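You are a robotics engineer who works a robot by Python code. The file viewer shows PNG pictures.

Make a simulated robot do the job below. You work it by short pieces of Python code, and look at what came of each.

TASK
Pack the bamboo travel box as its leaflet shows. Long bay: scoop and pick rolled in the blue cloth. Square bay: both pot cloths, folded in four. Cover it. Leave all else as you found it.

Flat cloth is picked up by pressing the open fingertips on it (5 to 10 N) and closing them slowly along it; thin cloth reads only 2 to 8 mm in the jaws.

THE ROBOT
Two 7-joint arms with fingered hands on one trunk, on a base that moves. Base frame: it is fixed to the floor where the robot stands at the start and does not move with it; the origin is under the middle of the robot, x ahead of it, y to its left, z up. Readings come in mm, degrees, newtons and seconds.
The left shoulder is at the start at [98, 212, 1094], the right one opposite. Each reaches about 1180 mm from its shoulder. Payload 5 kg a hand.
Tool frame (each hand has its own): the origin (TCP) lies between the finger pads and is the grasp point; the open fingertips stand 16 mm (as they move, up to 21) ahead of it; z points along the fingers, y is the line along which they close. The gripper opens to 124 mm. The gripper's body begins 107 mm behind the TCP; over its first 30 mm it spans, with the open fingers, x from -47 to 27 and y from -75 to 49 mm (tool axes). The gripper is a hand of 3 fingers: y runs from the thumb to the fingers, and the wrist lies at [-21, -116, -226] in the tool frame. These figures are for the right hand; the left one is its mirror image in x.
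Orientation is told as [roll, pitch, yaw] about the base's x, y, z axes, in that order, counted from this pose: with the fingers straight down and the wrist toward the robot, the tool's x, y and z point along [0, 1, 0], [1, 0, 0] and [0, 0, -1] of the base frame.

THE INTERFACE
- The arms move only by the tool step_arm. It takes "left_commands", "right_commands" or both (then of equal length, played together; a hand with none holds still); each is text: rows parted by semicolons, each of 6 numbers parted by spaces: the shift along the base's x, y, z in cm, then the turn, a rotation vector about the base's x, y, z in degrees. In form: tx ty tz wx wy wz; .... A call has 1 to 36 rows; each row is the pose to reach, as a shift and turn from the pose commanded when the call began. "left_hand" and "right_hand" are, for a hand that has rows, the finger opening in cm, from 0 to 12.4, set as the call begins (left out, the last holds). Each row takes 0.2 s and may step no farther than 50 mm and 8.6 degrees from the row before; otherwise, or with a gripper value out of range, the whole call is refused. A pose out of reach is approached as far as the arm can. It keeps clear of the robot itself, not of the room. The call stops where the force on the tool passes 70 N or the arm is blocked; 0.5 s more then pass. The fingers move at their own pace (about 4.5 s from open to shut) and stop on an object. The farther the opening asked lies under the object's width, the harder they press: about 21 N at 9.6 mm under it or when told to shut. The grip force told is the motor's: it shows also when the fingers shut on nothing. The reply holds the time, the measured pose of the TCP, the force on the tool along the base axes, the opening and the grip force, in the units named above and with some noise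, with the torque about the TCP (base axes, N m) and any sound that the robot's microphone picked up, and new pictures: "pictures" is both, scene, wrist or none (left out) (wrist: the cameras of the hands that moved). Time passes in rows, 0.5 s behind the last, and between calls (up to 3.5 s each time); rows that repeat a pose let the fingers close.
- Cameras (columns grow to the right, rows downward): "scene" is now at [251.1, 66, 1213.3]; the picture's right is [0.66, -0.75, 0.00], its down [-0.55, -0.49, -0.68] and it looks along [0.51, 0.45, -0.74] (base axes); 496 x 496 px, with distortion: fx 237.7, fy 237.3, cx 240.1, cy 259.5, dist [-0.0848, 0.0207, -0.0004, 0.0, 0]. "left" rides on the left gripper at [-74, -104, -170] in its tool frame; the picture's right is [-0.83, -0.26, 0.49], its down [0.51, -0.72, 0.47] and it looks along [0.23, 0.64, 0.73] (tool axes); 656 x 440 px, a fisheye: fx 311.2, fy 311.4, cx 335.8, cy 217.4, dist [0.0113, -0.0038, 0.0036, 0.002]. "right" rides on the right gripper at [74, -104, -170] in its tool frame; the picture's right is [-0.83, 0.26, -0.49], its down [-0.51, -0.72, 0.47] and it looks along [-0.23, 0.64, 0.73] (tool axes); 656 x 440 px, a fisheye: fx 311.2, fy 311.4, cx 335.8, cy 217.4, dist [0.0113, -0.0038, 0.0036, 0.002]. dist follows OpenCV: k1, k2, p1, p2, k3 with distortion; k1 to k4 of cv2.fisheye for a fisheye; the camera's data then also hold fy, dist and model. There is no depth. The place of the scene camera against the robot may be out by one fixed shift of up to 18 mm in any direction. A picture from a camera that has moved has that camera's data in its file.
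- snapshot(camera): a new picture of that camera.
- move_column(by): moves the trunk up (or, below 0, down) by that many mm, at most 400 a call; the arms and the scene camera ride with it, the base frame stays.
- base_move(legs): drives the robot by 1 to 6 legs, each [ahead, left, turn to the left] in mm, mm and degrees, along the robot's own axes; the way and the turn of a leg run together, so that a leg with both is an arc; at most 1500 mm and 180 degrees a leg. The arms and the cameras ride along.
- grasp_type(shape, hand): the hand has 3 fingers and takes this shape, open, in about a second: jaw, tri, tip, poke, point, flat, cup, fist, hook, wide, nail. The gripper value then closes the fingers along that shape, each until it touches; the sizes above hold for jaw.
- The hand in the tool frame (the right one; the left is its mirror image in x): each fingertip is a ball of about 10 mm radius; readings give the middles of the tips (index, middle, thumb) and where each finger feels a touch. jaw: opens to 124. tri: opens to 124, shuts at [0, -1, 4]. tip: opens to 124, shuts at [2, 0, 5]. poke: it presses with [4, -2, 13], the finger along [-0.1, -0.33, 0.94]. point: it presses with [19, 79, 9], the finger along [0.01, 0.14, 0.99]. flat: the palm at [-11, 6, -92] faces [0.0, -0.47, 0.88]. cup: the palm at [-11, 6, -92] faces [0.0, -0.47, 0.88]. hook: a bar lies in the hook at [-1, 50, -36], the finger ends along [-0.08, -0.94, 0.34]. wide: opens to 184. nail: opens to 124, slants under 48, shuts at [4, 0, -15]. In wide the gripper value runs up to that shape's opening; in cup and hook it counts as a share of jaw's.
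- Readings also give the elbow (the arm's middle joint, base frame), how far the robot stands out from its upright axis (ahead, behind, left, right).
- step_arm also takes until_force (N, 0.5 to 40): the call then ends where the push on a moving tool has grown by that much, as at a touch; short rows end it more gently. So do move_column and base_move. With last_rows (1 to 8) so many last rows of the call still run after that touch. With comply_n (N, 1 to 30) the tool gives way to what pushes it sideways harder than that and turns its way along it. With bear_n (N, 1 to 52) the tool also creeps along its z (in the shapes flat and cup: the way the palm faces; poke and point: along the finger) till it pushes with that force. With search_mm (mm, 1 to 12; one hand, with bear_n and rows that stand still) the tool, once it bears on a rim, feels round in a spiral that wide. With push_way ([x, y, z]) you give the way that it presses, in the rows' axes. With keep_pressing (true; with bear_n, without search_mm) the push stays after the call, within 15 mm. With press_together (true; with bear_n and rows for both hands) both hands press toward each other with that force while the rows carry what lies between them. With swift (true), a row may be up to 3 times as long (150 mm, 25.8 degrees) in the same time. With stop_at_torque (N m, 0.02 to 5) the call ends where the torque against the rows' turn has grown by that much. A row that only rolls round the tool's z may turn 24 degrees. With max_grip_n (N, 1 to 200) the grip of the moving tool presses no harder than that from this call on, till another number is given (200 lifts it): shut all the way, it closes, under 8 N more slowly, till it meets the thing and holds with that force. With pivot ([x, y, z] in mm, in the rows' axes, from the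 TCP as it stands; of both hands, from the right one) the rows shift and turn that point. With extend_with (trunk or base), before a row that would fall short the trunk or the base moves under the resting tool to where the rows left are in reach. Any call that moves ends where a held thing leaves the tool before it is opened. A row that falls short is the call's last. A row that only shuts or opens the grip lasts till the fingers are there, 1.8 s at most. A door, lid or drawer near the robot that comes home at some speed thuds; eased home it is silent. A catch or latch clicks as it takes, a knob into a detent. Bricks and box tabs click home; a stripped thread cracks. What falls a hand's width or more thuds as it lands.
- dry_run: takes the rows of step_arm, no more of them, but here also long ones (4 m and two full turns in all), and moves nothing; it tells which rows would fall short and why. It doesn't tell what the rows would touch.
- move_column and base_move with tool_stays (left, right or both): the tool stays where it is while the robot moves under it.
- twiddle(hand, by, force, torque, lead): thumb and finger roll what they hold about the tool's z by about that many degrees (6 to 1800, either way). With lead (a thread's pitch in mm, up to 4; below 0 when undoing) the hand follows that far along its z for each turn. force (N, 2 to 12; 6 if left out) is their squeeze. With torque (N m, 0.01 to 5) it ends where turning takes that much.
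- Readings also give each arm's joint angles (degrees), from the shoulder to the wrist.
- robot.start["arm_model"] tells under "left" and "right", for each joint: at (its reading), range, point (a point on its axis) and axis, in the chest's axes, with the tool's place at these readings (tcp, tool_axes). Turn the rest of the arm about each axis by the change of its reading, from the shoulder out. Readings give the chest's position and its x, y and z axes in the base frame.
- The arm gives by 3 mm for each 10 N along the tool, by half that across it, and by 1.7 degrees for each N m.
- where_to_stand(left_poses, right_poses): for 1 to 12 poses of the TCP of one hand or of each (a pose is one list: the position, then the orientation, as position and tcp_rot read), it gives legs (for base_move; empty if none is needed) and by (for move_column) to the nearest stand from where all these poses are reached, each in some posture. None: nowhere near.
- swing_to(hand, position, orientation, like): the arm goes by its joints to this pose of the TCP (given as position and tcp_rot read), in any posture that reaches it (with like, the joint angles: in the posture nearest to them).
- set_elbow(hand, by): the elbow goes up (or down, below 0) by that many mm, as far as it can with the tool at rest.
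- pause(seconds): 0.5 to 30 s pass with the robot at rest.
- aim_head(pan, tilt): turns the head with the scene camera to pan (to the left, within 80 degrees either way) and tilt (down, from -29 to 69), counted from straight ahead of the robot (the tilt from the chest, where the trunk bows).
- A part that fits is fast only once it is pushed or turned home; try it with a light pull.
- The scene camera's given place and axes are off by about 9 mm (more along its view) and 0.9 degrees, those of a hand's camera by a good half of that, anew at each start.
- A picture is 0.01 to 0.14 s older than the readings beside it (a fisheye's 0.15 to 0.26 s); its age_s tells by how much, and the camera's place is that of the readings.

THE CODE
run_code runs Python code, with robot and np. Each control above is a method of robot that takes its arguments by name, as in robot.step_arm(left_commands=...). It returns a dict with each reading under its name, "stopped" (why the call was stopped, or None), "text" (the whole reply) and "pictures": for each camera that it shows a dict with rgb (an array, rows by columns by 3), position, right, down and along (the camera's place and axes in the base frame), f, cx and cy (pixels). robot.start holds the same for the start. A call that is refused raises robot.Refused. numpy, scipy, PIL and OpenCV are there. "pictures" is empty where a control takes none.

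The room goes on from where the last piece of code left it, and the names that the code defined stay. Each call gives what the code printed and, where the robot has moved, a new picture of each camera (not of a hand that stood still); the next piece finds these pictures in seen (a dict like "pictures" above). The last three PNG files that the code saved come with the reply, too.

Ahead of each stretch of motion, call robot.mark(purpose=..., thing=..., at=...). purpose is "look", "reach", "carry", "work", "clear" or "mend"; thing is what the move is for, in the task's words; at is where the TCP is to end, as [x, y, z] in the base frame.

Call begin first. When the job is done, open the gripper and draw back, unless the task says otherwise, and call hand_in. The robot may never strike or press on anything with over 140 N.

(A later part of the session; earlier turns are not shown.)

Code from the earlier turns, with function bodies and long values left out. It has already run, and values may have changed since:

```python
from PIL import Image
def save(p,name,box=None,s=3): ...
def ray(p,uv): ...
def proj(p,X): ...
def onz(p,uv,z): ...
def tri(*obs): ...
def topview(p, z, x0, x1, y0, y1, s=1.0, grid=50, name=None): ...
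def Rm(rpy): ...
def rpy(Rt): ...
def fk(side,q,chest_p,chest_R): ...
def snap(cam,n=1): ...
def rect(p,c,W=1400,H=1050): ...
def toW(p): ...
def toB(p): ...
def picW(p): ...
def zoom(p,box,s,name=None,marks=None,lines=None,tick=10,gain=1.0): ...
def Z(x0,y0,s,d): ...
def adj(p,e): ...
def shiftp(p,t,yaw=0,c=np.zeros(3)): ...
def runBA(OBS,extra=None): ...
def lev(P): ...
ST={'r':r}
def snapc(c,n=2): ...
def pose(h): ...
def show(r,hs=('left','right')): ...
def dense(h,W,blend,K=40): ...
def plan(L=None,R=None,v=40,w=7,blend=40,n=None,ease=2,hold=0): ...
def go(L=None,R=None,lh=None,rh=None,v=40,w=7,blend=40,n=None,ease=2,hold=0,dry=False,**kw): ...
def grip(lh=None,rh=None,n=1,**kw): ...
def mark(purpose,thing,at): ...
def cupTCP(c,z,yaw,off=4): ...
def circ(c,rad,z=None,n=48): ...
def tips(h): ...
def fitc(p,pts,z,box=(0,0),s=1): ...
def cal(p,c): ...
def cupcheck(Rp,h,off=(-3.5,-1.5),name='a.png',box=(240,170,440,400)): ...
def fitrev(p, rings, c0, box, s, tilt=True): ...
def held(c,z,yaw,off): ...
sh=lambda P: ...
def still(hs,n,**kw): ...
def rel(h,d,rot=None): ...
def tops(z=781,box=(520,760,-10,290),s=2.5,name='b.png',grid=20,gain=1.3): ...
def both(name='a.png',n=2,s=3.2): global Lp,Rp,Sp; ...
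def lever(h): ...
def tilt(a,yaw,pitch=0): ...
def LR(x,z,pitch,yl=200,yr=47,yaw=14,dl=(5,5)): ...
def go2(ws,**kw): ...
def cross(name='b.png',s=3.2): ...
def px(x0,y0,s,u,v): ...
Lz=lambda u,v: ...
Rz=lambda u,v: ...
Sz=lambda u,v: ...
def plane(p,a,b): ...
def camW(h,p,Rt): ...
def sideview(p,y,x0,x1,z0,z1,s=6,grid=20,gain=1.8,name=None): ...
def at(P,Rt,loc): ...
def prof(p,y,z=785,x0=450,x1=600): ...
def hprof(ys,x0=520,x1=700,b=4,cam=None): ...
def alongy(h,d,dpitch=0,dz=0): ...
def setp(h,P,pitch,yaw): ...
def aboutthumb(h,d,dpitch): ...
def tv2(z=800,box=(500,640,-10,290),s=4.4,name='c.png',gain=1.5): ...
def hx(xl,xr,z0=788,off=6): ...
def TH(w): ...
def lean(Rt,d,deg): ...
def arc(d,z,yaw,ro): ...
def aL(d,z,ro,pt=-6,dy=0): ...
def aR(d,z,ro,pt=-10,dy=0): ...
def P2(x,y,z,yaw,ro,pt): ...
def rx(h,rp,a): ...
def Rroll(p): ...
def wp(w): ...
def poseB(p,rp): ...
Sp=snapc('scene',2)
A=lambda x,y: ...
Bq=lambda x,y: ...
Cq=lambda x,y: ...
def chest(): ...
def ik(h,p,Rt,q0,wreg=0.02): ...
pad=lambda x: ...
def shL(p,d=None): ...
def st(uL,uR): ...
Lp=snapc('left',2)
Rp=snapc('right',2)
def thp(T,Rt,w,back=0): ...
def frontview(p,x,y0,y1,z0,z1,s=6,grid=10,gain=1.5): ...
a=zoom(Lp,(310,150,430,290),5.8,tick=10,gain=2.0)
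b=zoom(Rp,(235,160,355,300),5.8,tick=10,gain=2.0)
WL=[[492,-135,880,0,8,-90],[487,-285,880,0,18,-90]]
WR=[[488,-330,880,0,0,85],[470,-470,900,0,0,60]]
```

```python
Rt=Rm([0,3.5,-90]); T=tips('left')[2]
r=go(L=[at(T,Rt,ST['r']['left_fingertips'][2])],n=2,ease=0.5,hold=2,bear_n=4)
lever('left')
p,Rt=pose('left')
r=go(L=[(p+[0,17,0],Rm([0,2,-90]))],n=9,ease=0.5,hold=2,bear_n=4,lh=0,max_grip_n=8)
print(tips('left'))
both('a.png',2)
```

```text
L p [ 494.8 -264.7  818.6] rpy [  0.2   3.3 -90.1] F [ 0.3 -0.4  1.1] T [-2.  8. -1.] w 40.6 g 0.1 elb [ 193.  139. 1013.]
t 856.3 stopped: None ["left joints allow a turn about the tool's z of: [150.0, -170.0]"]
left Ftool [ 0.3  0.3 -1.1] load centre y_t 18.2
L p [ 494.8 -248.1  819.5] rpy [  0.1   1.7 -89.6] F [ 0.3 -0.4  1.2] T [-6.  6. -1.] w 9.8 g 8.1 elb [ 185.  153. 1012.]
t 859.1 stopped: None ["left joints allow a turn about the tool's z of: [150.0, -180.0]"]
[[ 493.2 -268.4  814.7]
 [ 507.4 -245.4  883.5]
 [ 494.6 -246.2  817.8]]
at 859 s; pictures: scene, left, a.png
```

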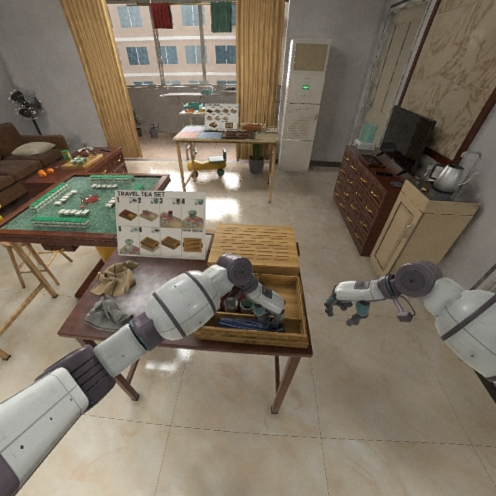

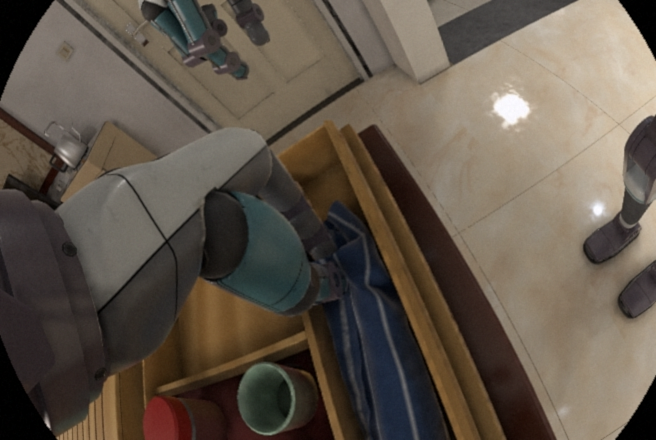

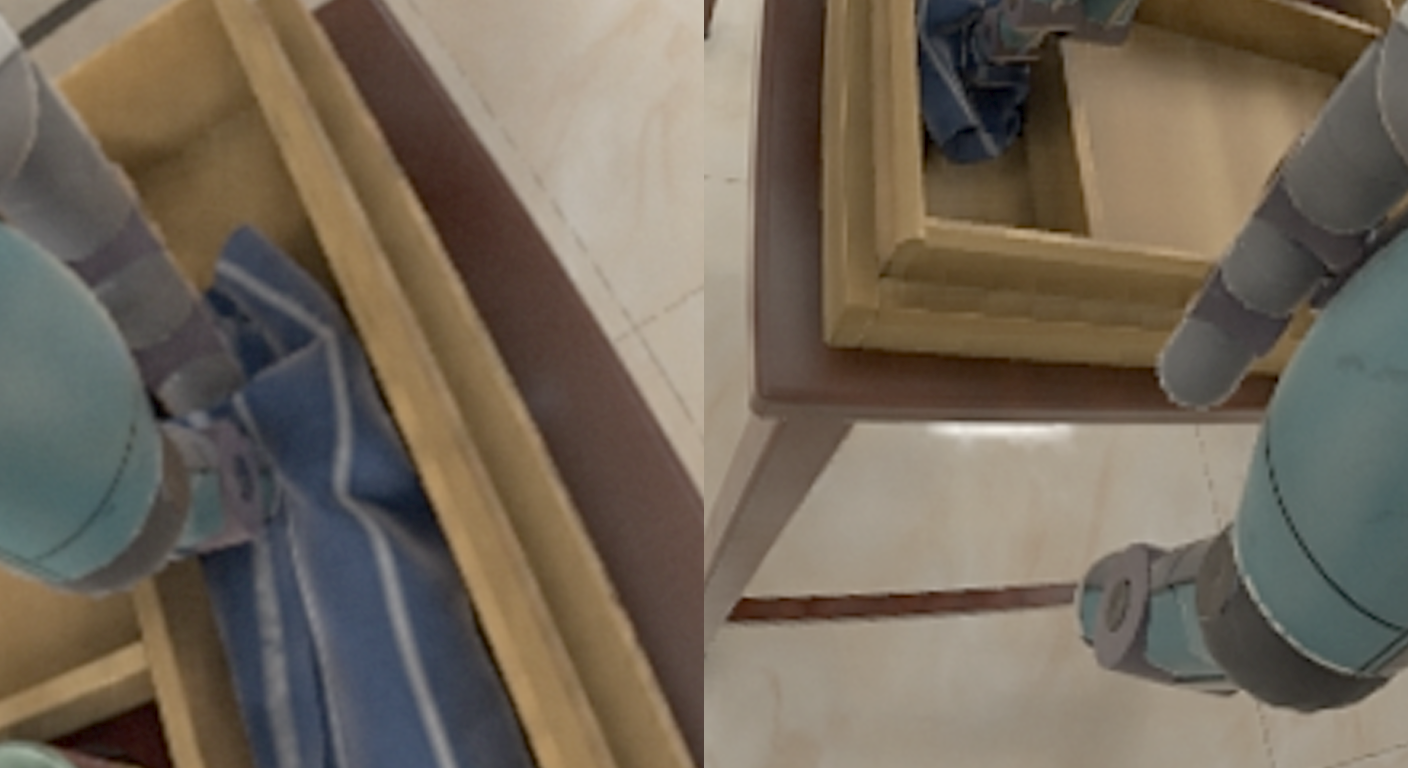

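```python
p,Rt=pose('left')
r=go(L=[([494.8,-268,818.3],Rm([0,3.5,-90]))],n=9,ease=0.5,hold=1,lh=46)
print(tips('left'))
both('a.png',2)
```

```text
L p [ 495.3 -267.   818.3] rpy [ -0.1   3.5 -90.1] F [0.2 0.7 1.3] T [ 0.  6. -1.] w 35.2 g 0.9 elb [ 195.  137. 1013.]
t 861.6 stopped: None ["left joints allow a turn about the tool's z of: [150.0, -170.0]"]
[[ 492.9 -291.9  812. ]
 [ 507.  -264.9  879.3]
 [ 495.5 -236.3  816.5]]
at 862 s; pictures: scene, left, a.png
```

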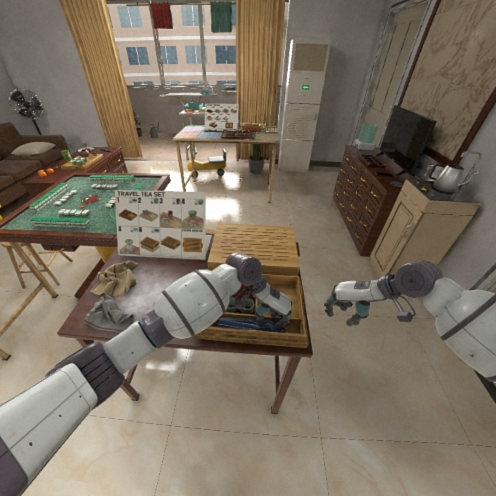

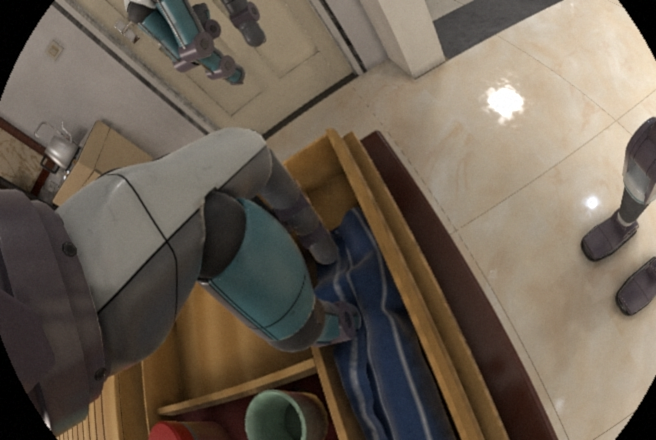

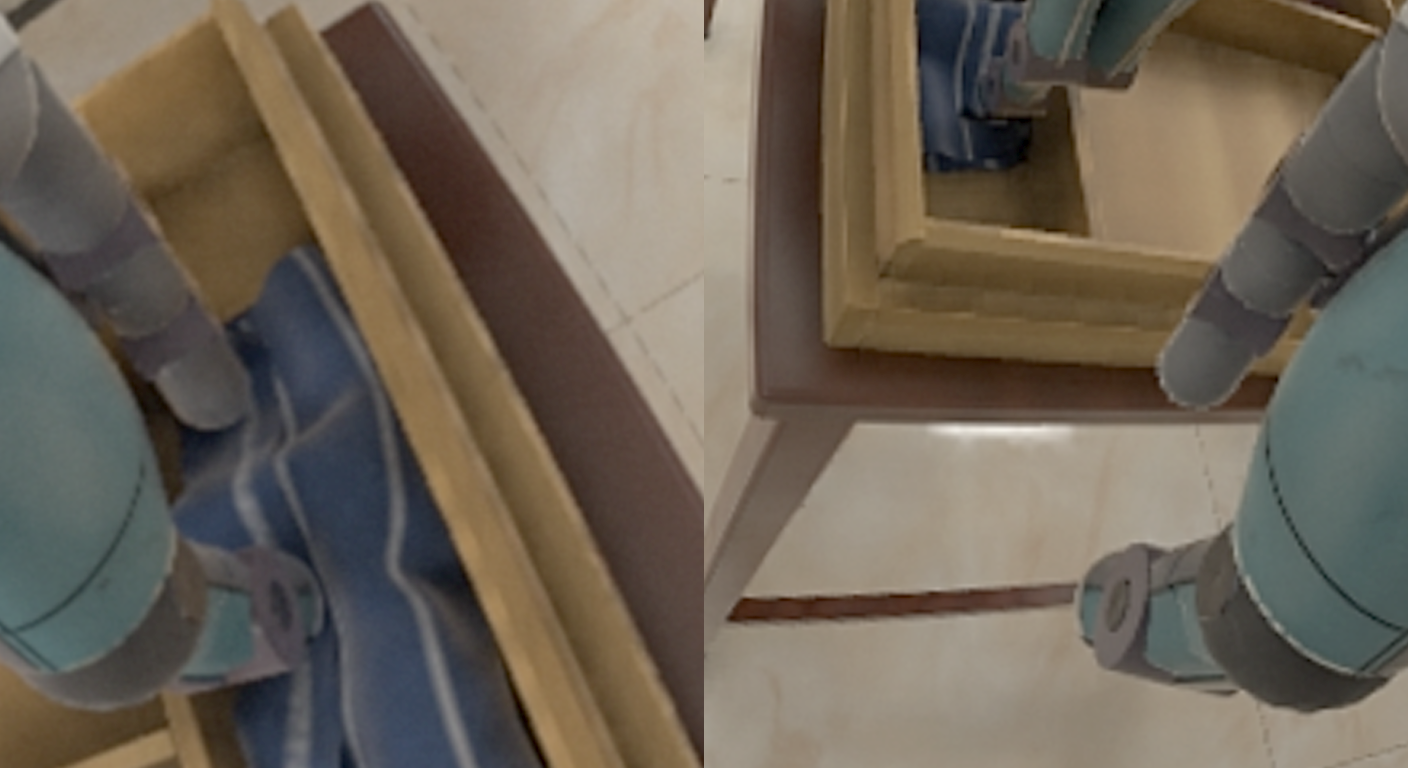

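```python
r=go(L=[([494.8,-277,818],Rm([0,3.5,-90]))],n=5,ease=0.5,hold=1,lh=60)
print(tips('left'))
r=go(L=[([493,-279,835],Rm([0,4,-90])),([490,-285,872],Rm([0,10,-90]))],v=15)
both('a.png',3)
Image.fromarray(np.vstack([topview(Lp,812,420,540,-380,-60,4,grid=20),topview(Rp,808,420,540,-380,-60,4,grid=20)])).point(lambda v:255*(v/255)**(1/1.9)).save('c.png')
zoom(Rp,(240,40,330,215),7,'b.png',tick=10,gain=2)
```

```text
L p [ 494.8 -278.   817.7] rpy [ -0.1   3.5 -90.1] F [0.5 0.3 0.1] T [-4.  9. -1.] w 59.8 g 0.0 elb [ 197.  129. 1013.]
t 863.3 stopped: None ["left joints allow a turn about the tool's z of: [150.0, -160.0]"]
[[ 495.  -315.6  810.3]
 [ 506.5 -276.3  874.8]
 [ 494.3 -236.9  816.4]]
L p [ 489.6 -284.8  871.8] rpy [ -0.1  10.2 -90. ] F [ 0.2 -0.  -0.6] T [-3.  6.  0.] w 59.4 g 0.0 elb [ 226.  118. 1035.]
t 864.8 stopped: None ["left joints allow a turn about the tool's z of: [150.0, -160.0]"]
at 865 s; pictures: scene, left, a.png, c.png, b.png
```

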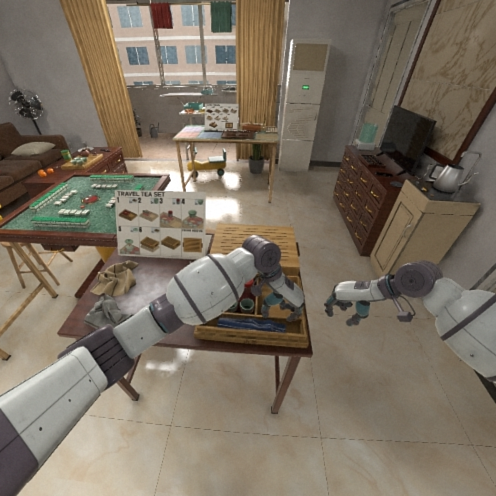

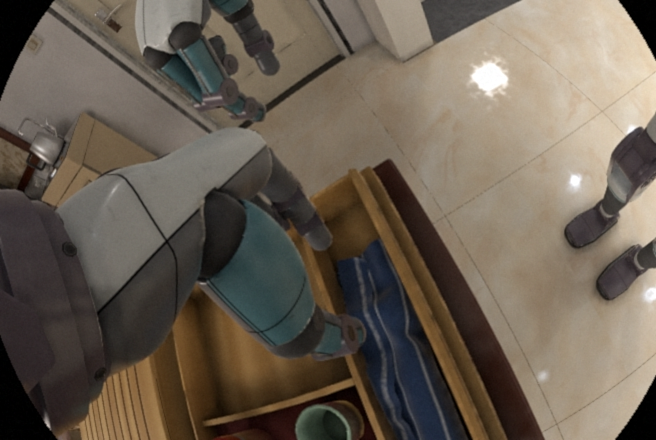

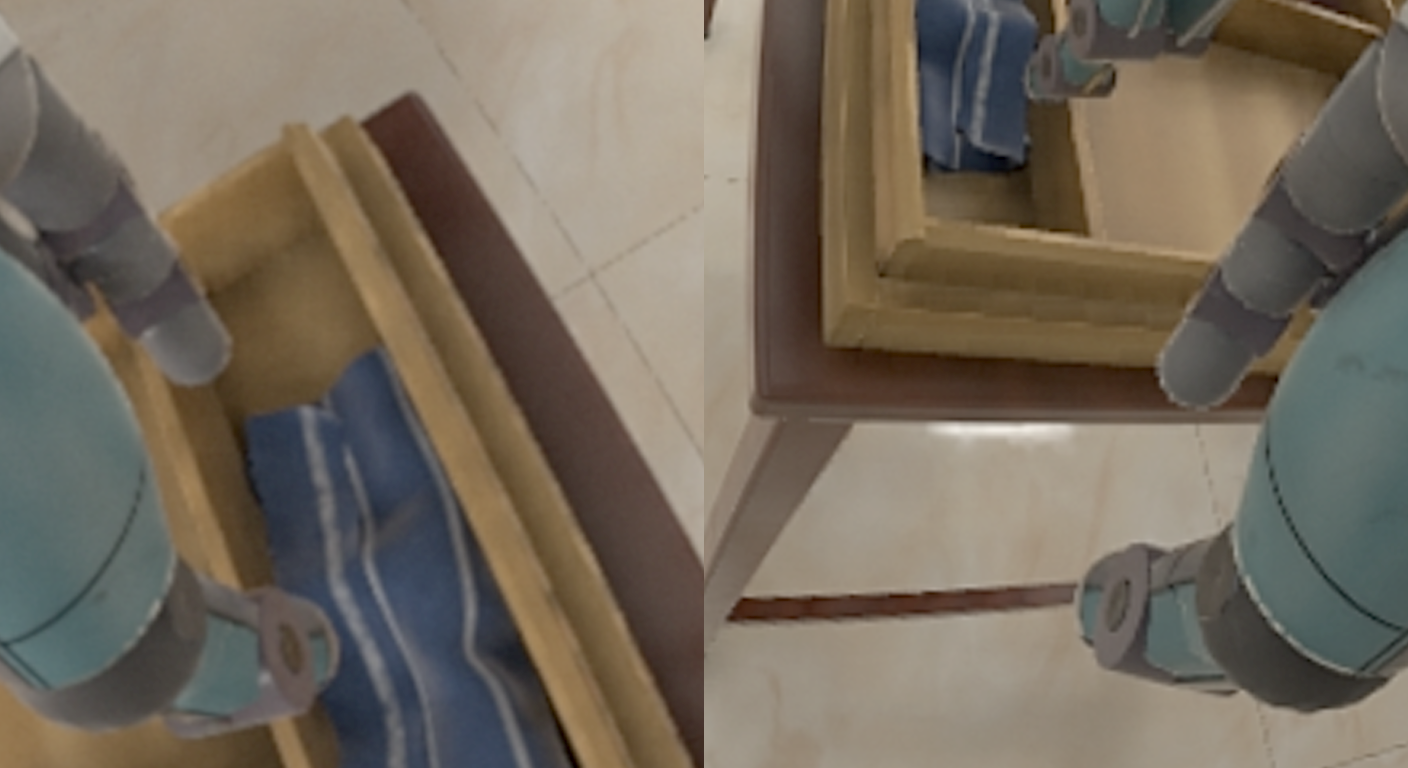

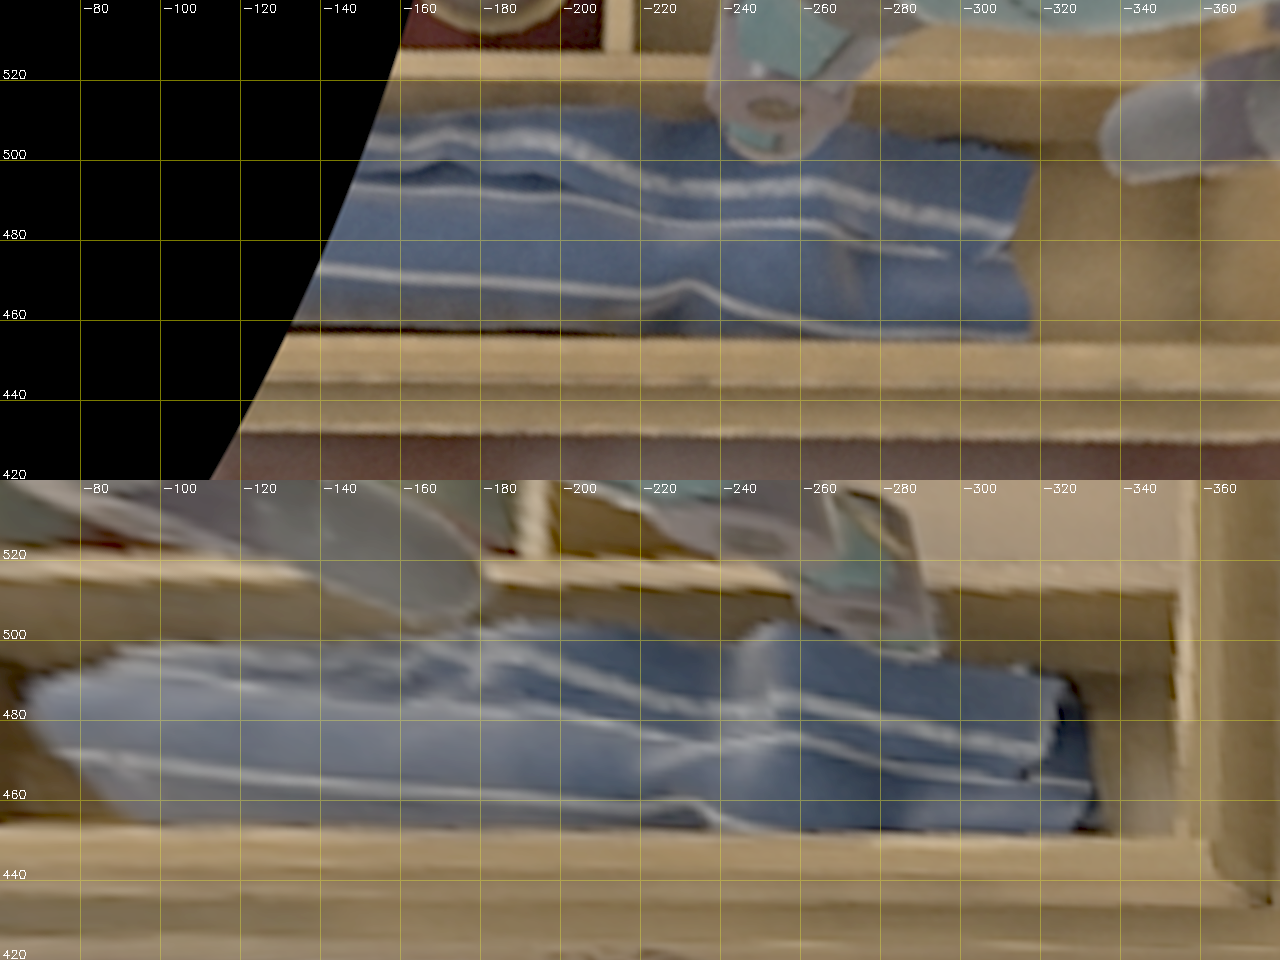

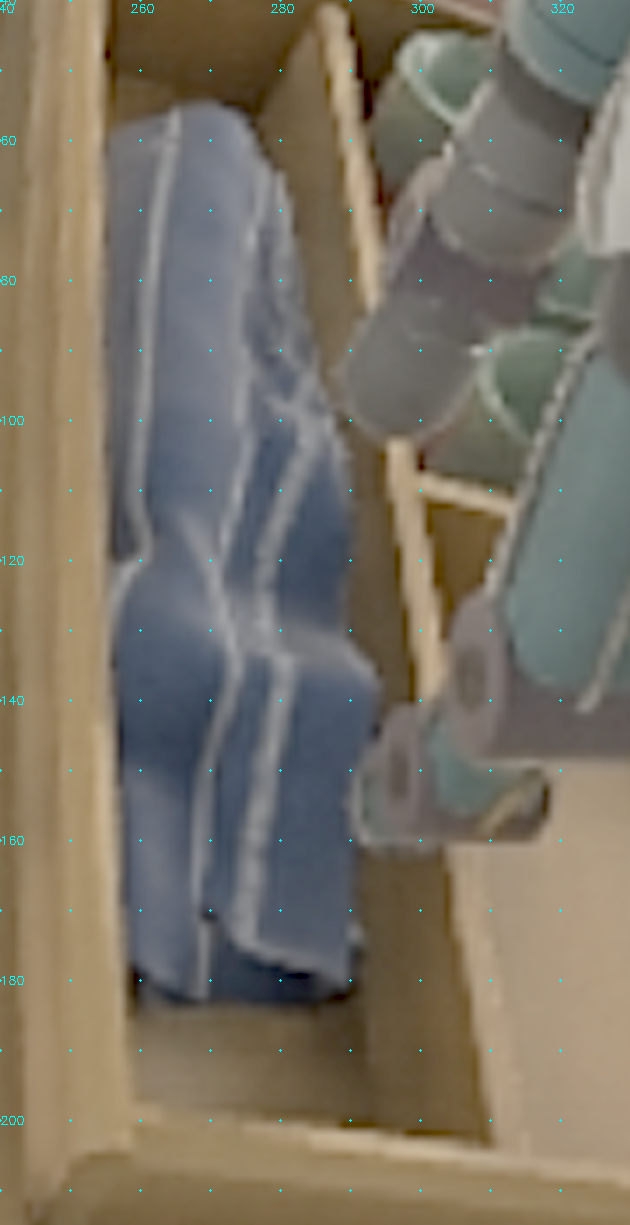

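```python
mark('work','blue cloth',[485,-205,828])
WL=[[478,-150,872,0,0,-90],[469,-132,845,0,0,-90]]; WR=[[466,-330,880,0,0,85],[461,-280,842,0,0,90]]
r=go(L=WL,R=WR,v=30,blend=25,lh=40,rh=40)
r=go(L=[[469,-132,818,0,0,-90]],R=[[461,-280,815,0,0,90]],n=7,ease=0.5,until_force=1.8)
print(tips('left'),tips('right'))
both('a.png',2)
```

```text
L p [ 469.4 -131.4  845. ] rpy [  0.1   0.  -90.1] F [ 0.3  0.1 -0.4] T [-6.  5. -1.] w 40.6 g 0.0 elb [ 137.  247. 1027.]
R p [ 461.3 -280.   842.7] rpy [ 0.2  0.1 89.9] F [ 0.4  0.1 -0.4] T [1. 8. 5.] w 39.6 g 0.1 elb [ 140. -674. 1046.]
t 867.0 stopped: None ["left joints allow a turn about the tool's z of: [150.0, -190.0]", "right joints allow a turn about the tool's z of: [190.0, -150.0]"]
L p [ 468.8 -132.6  821.3] rpy [  0.1  -0.1 -90.2] F [0.1 0.4 1.3] T [-8. 10. -3.] w 41.9 g 0.2 elb [ 132.  243. 1020.]
R p [ 460.6 -280.   816.5] rpy [-0.3  0.  90.4] F [ 0.4 -0.1 -0.3] T [4. 7. 4.] w 39.6 g 0.0 elb [ 133. -669. 1038.]
t 869.1 stopped: stopped in row 7 (left hand): the force on the tool changed by as much as was asked; the commanded pose now lies on the row's line, as far along as the tool got ["left joints allow a turn about the tool's z of: [150.0, -190.0]", "right joints allow a turn about the tool's z of: [190.0, -150.0]", "stopped in row 7 (left hand): the force on the tool changed by as much as was asked; the commanded pose now lies on the row's line, as far along as the tool got"]
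[[ 467.1 -163.4  816.3]
 [ 481.2 -128.   878.5]
 [ 468.4 -101.3  816.8]] [[ 459.5 -250.8  812.4]
 [ 472.  -285.2  874.1]
 [ 460.7 -311.5  812.9]]
at 869 s; pictures: scene, right, left, a.png
```

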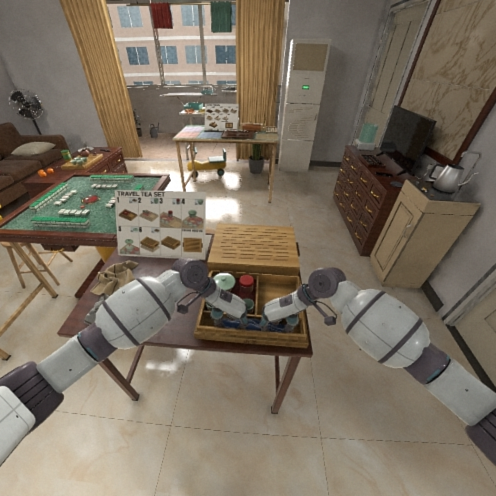

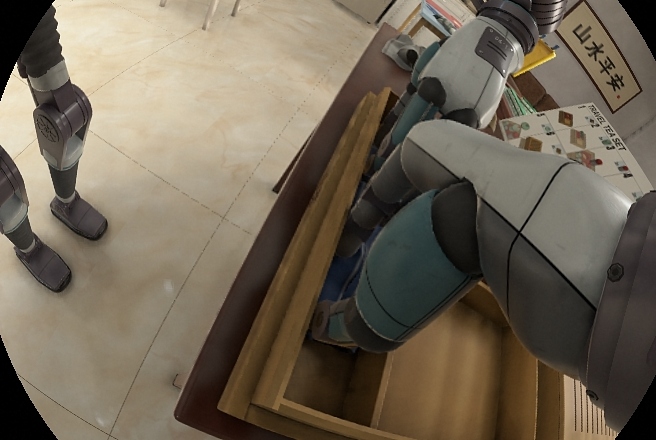

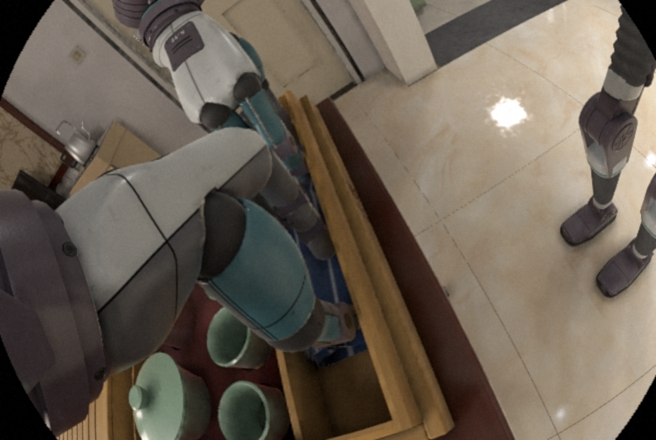

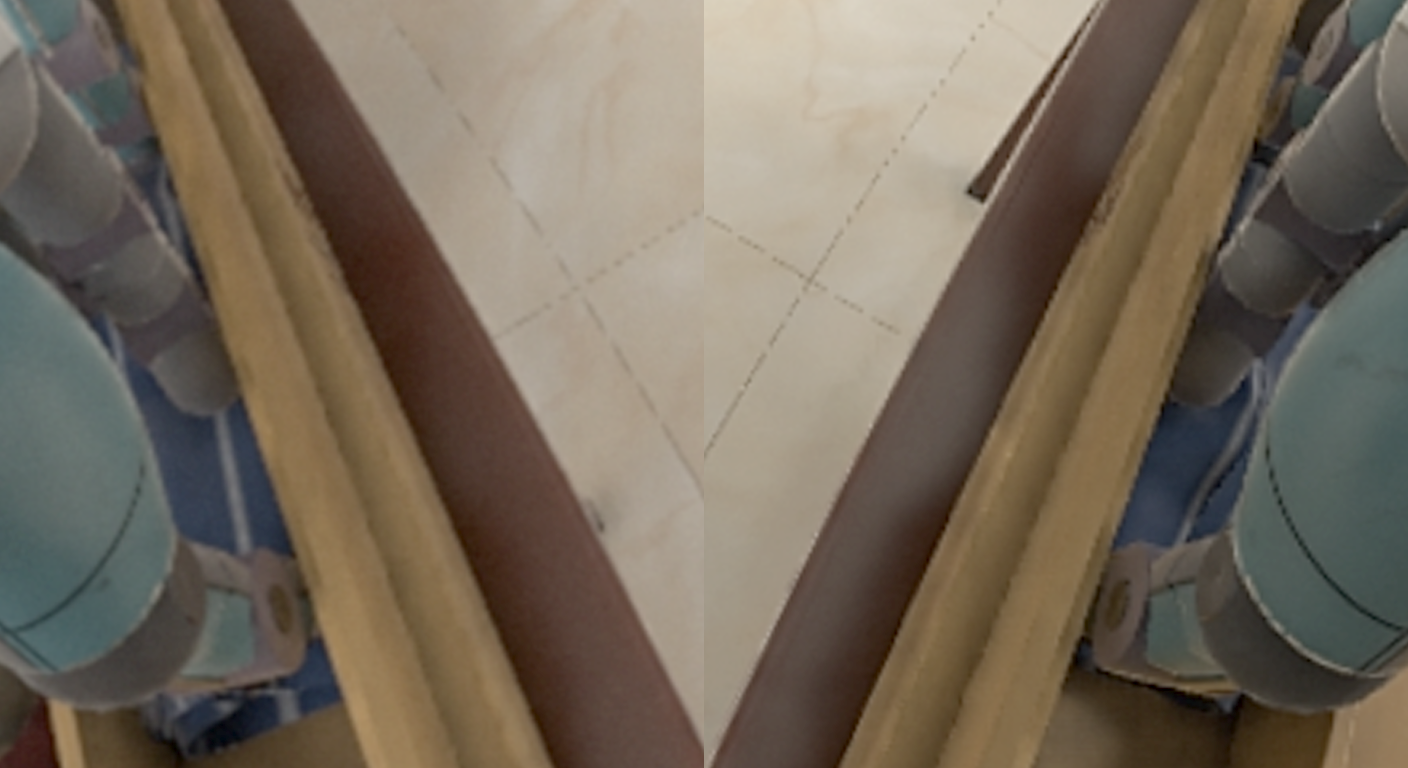

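```python
import inspect, time
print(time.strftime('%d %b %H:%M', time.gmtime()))
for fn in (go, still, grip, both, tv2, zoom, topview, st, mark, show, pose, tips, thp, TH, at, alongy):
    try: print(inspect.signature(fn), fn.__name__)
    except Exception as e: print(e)
print(pose('left'), pose('right'))
both('a800', 3)
```

```text
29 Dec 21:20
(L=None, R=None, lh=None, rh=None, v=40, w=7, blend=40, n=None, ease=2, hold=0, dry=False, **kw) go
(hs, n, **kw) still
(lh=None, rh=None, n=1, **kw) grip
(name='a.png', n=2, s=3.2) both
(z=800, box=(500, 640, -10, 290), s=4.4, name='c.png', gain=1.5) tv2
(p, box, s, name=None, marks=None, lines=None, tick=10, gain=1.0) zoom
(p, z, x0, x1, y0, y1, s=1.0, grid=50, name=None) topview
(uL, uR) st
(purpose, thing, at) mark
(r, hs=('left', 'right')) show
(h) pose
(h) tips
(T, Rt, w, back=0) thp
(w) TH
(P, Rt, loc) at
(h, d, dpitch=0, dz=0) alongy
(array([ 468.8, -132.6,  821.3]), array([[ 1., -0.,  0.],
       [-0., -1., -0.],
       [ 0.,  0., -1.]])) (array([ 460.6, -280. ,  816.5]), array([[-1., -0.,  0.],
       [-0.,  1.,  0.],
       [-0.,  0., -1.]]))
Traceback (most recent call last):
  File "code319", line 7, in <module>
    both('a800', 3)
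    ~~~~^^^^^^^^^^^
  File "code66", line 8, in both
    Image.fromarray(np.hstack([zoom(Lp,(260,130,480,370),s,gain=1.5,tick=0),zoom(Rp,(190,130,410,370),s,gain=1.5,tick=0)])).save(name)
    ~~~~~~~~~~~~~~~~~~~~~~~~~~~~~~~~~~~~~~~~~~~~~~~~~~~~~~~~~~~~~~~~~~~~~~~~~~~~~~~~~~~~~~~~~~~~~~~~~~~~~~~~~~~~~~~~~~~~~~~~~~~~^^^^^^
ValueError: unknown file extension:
at 869 s; pictures: none, as the robot has not moved
```

```python
from PIL import Image
both('a.png', 3)
Image.fromarray(np.hstack([Lp['rgb'],Rp['rgb']])).save('b.png')
Image.fromarray(Sp['rgb']).resize((992,992),Image.LANCZOS).save('c.png')
```

```text
at 869 s; pictures: a.png, b.png, c.png
```

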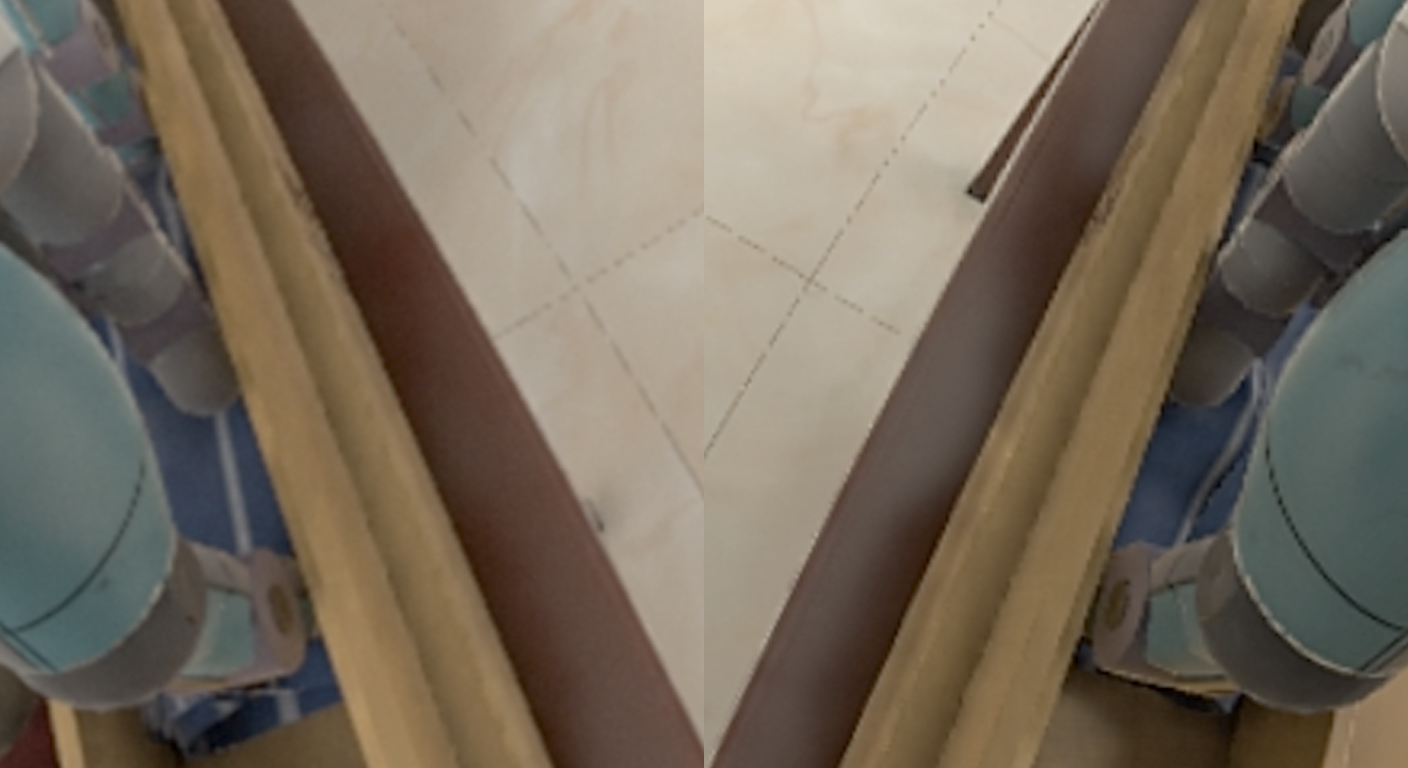

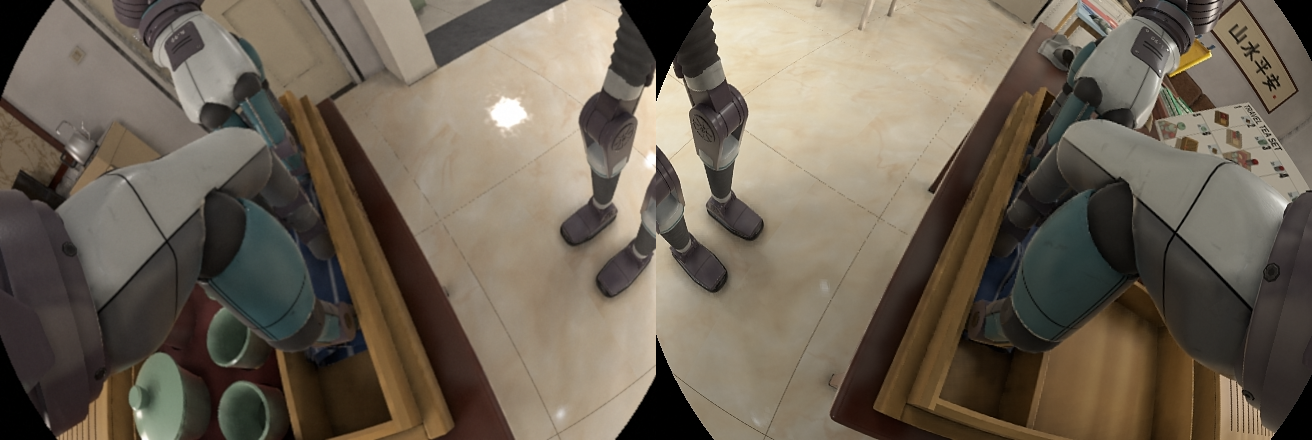

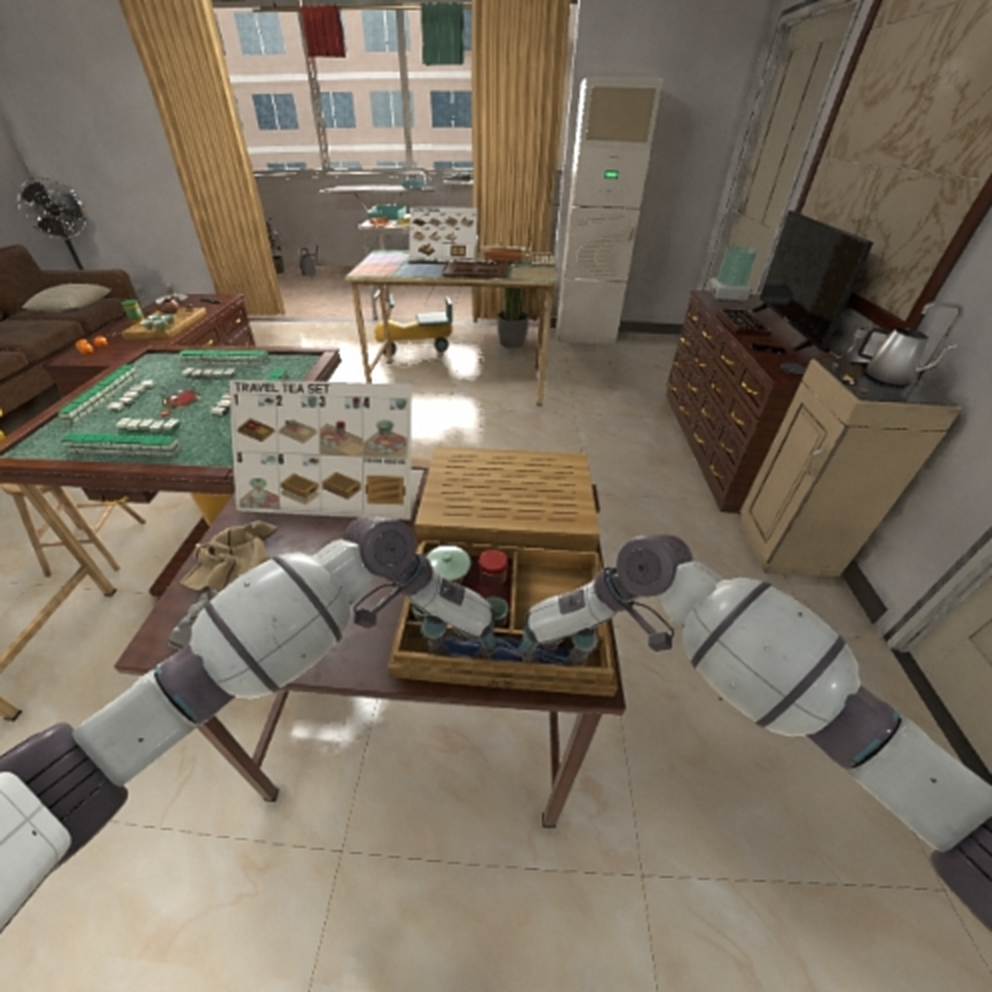

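```python
mark('work','blue cloth',[479,-280,815])
r=go(L=[[487,-132.6,821.3,0,0,-90]],R=[[479,-280,815.5,0,0,90]],n=9,ease=1,hold=1,bear_n=1.5)
both('a.png',3)
Image.fromarray(zoom(Sp,(190,290,320,350),9,gain=1.6,tick=0)).save('c.png')
```

```text
L p [ 487.  -132.5  820.7] rpy [  0.1   0.  -89.6] F [0.3 0.1 0.8] T [-3.  8. -2.] w 33.8 g 0.3 elb [ 143.  235. 1022.]
R p [ 478.7 -279.7  811.9] rpy [ 0.2 -0.1 89.9] F [-0.3 -0.1  1.1] T [3. 8. 9.] w 40.2 g 0.0 elb [ 145. -660. 1038.]
t 871.7 stopped: None ['right_touch: [[-5.6, 30.8, 15.3], -, -]', "left joints allow a turn about the tool's z of: [150.0, -190.0]", "right joints allow a turn about the tool's z of: [190.0, -150.0]"]
at 872 s; pictures: scene, right, left, a.png, c.png
```

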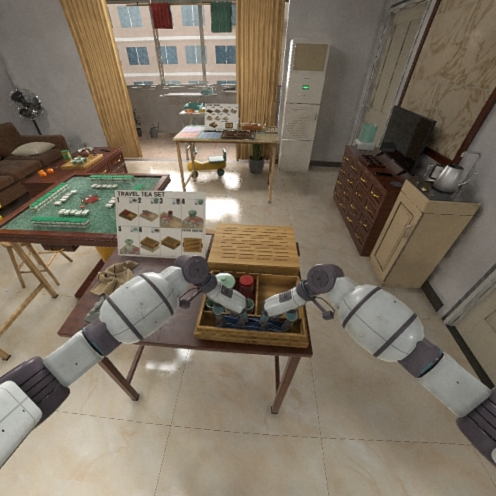

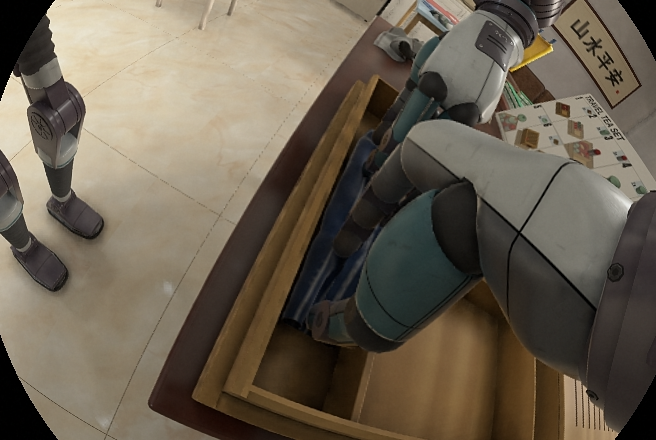

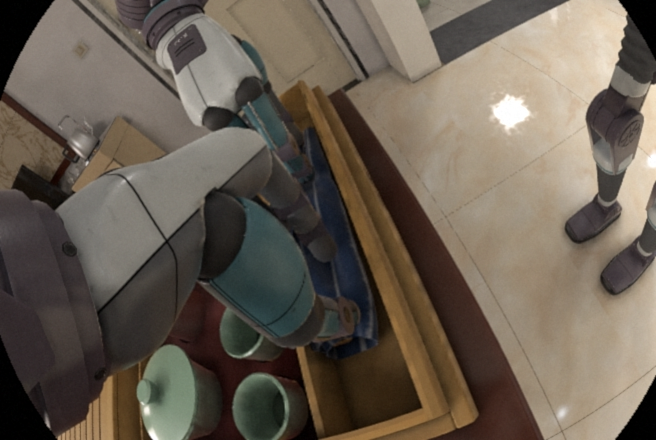

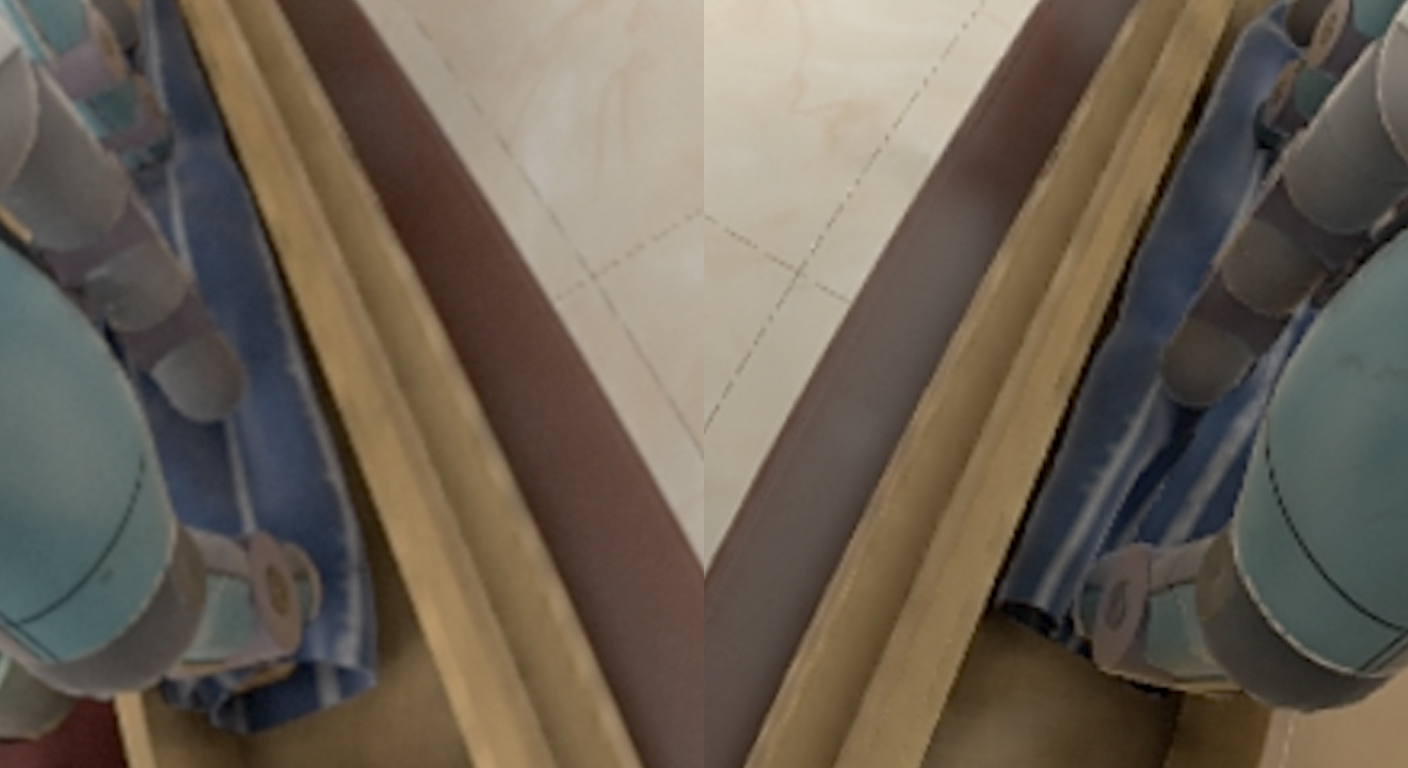

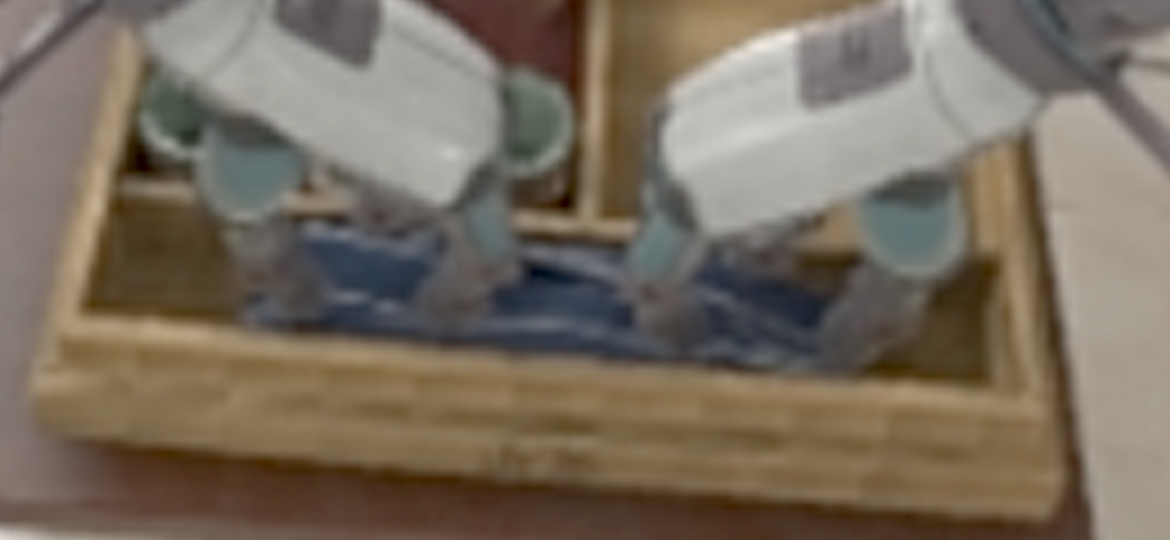

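```python
Image.fromarray(np.hstack([zoom(Lp,(280,280,400,380),6,gain=2.0,tick=0),zoom(Rp,(270,250,390,350),6,gain=2.2,tick=0)])).save('a.png')
Image.fromarray(np.hstack([zoom(Lp,(250,110,370,240),6,gain=2.0,tick=0),zoom(Rp,(320,100,440,230),6,gain=2.2,tick=0)])).save('b.png')
Sp=snapc('scene',8)
Image.fromarray(zoom(Sp,(205,305,300,340),14,gain=2.0,tick=0)).save('c.png')
```

```text
at 872 s; pictures: a.png, b.png, c.png
```

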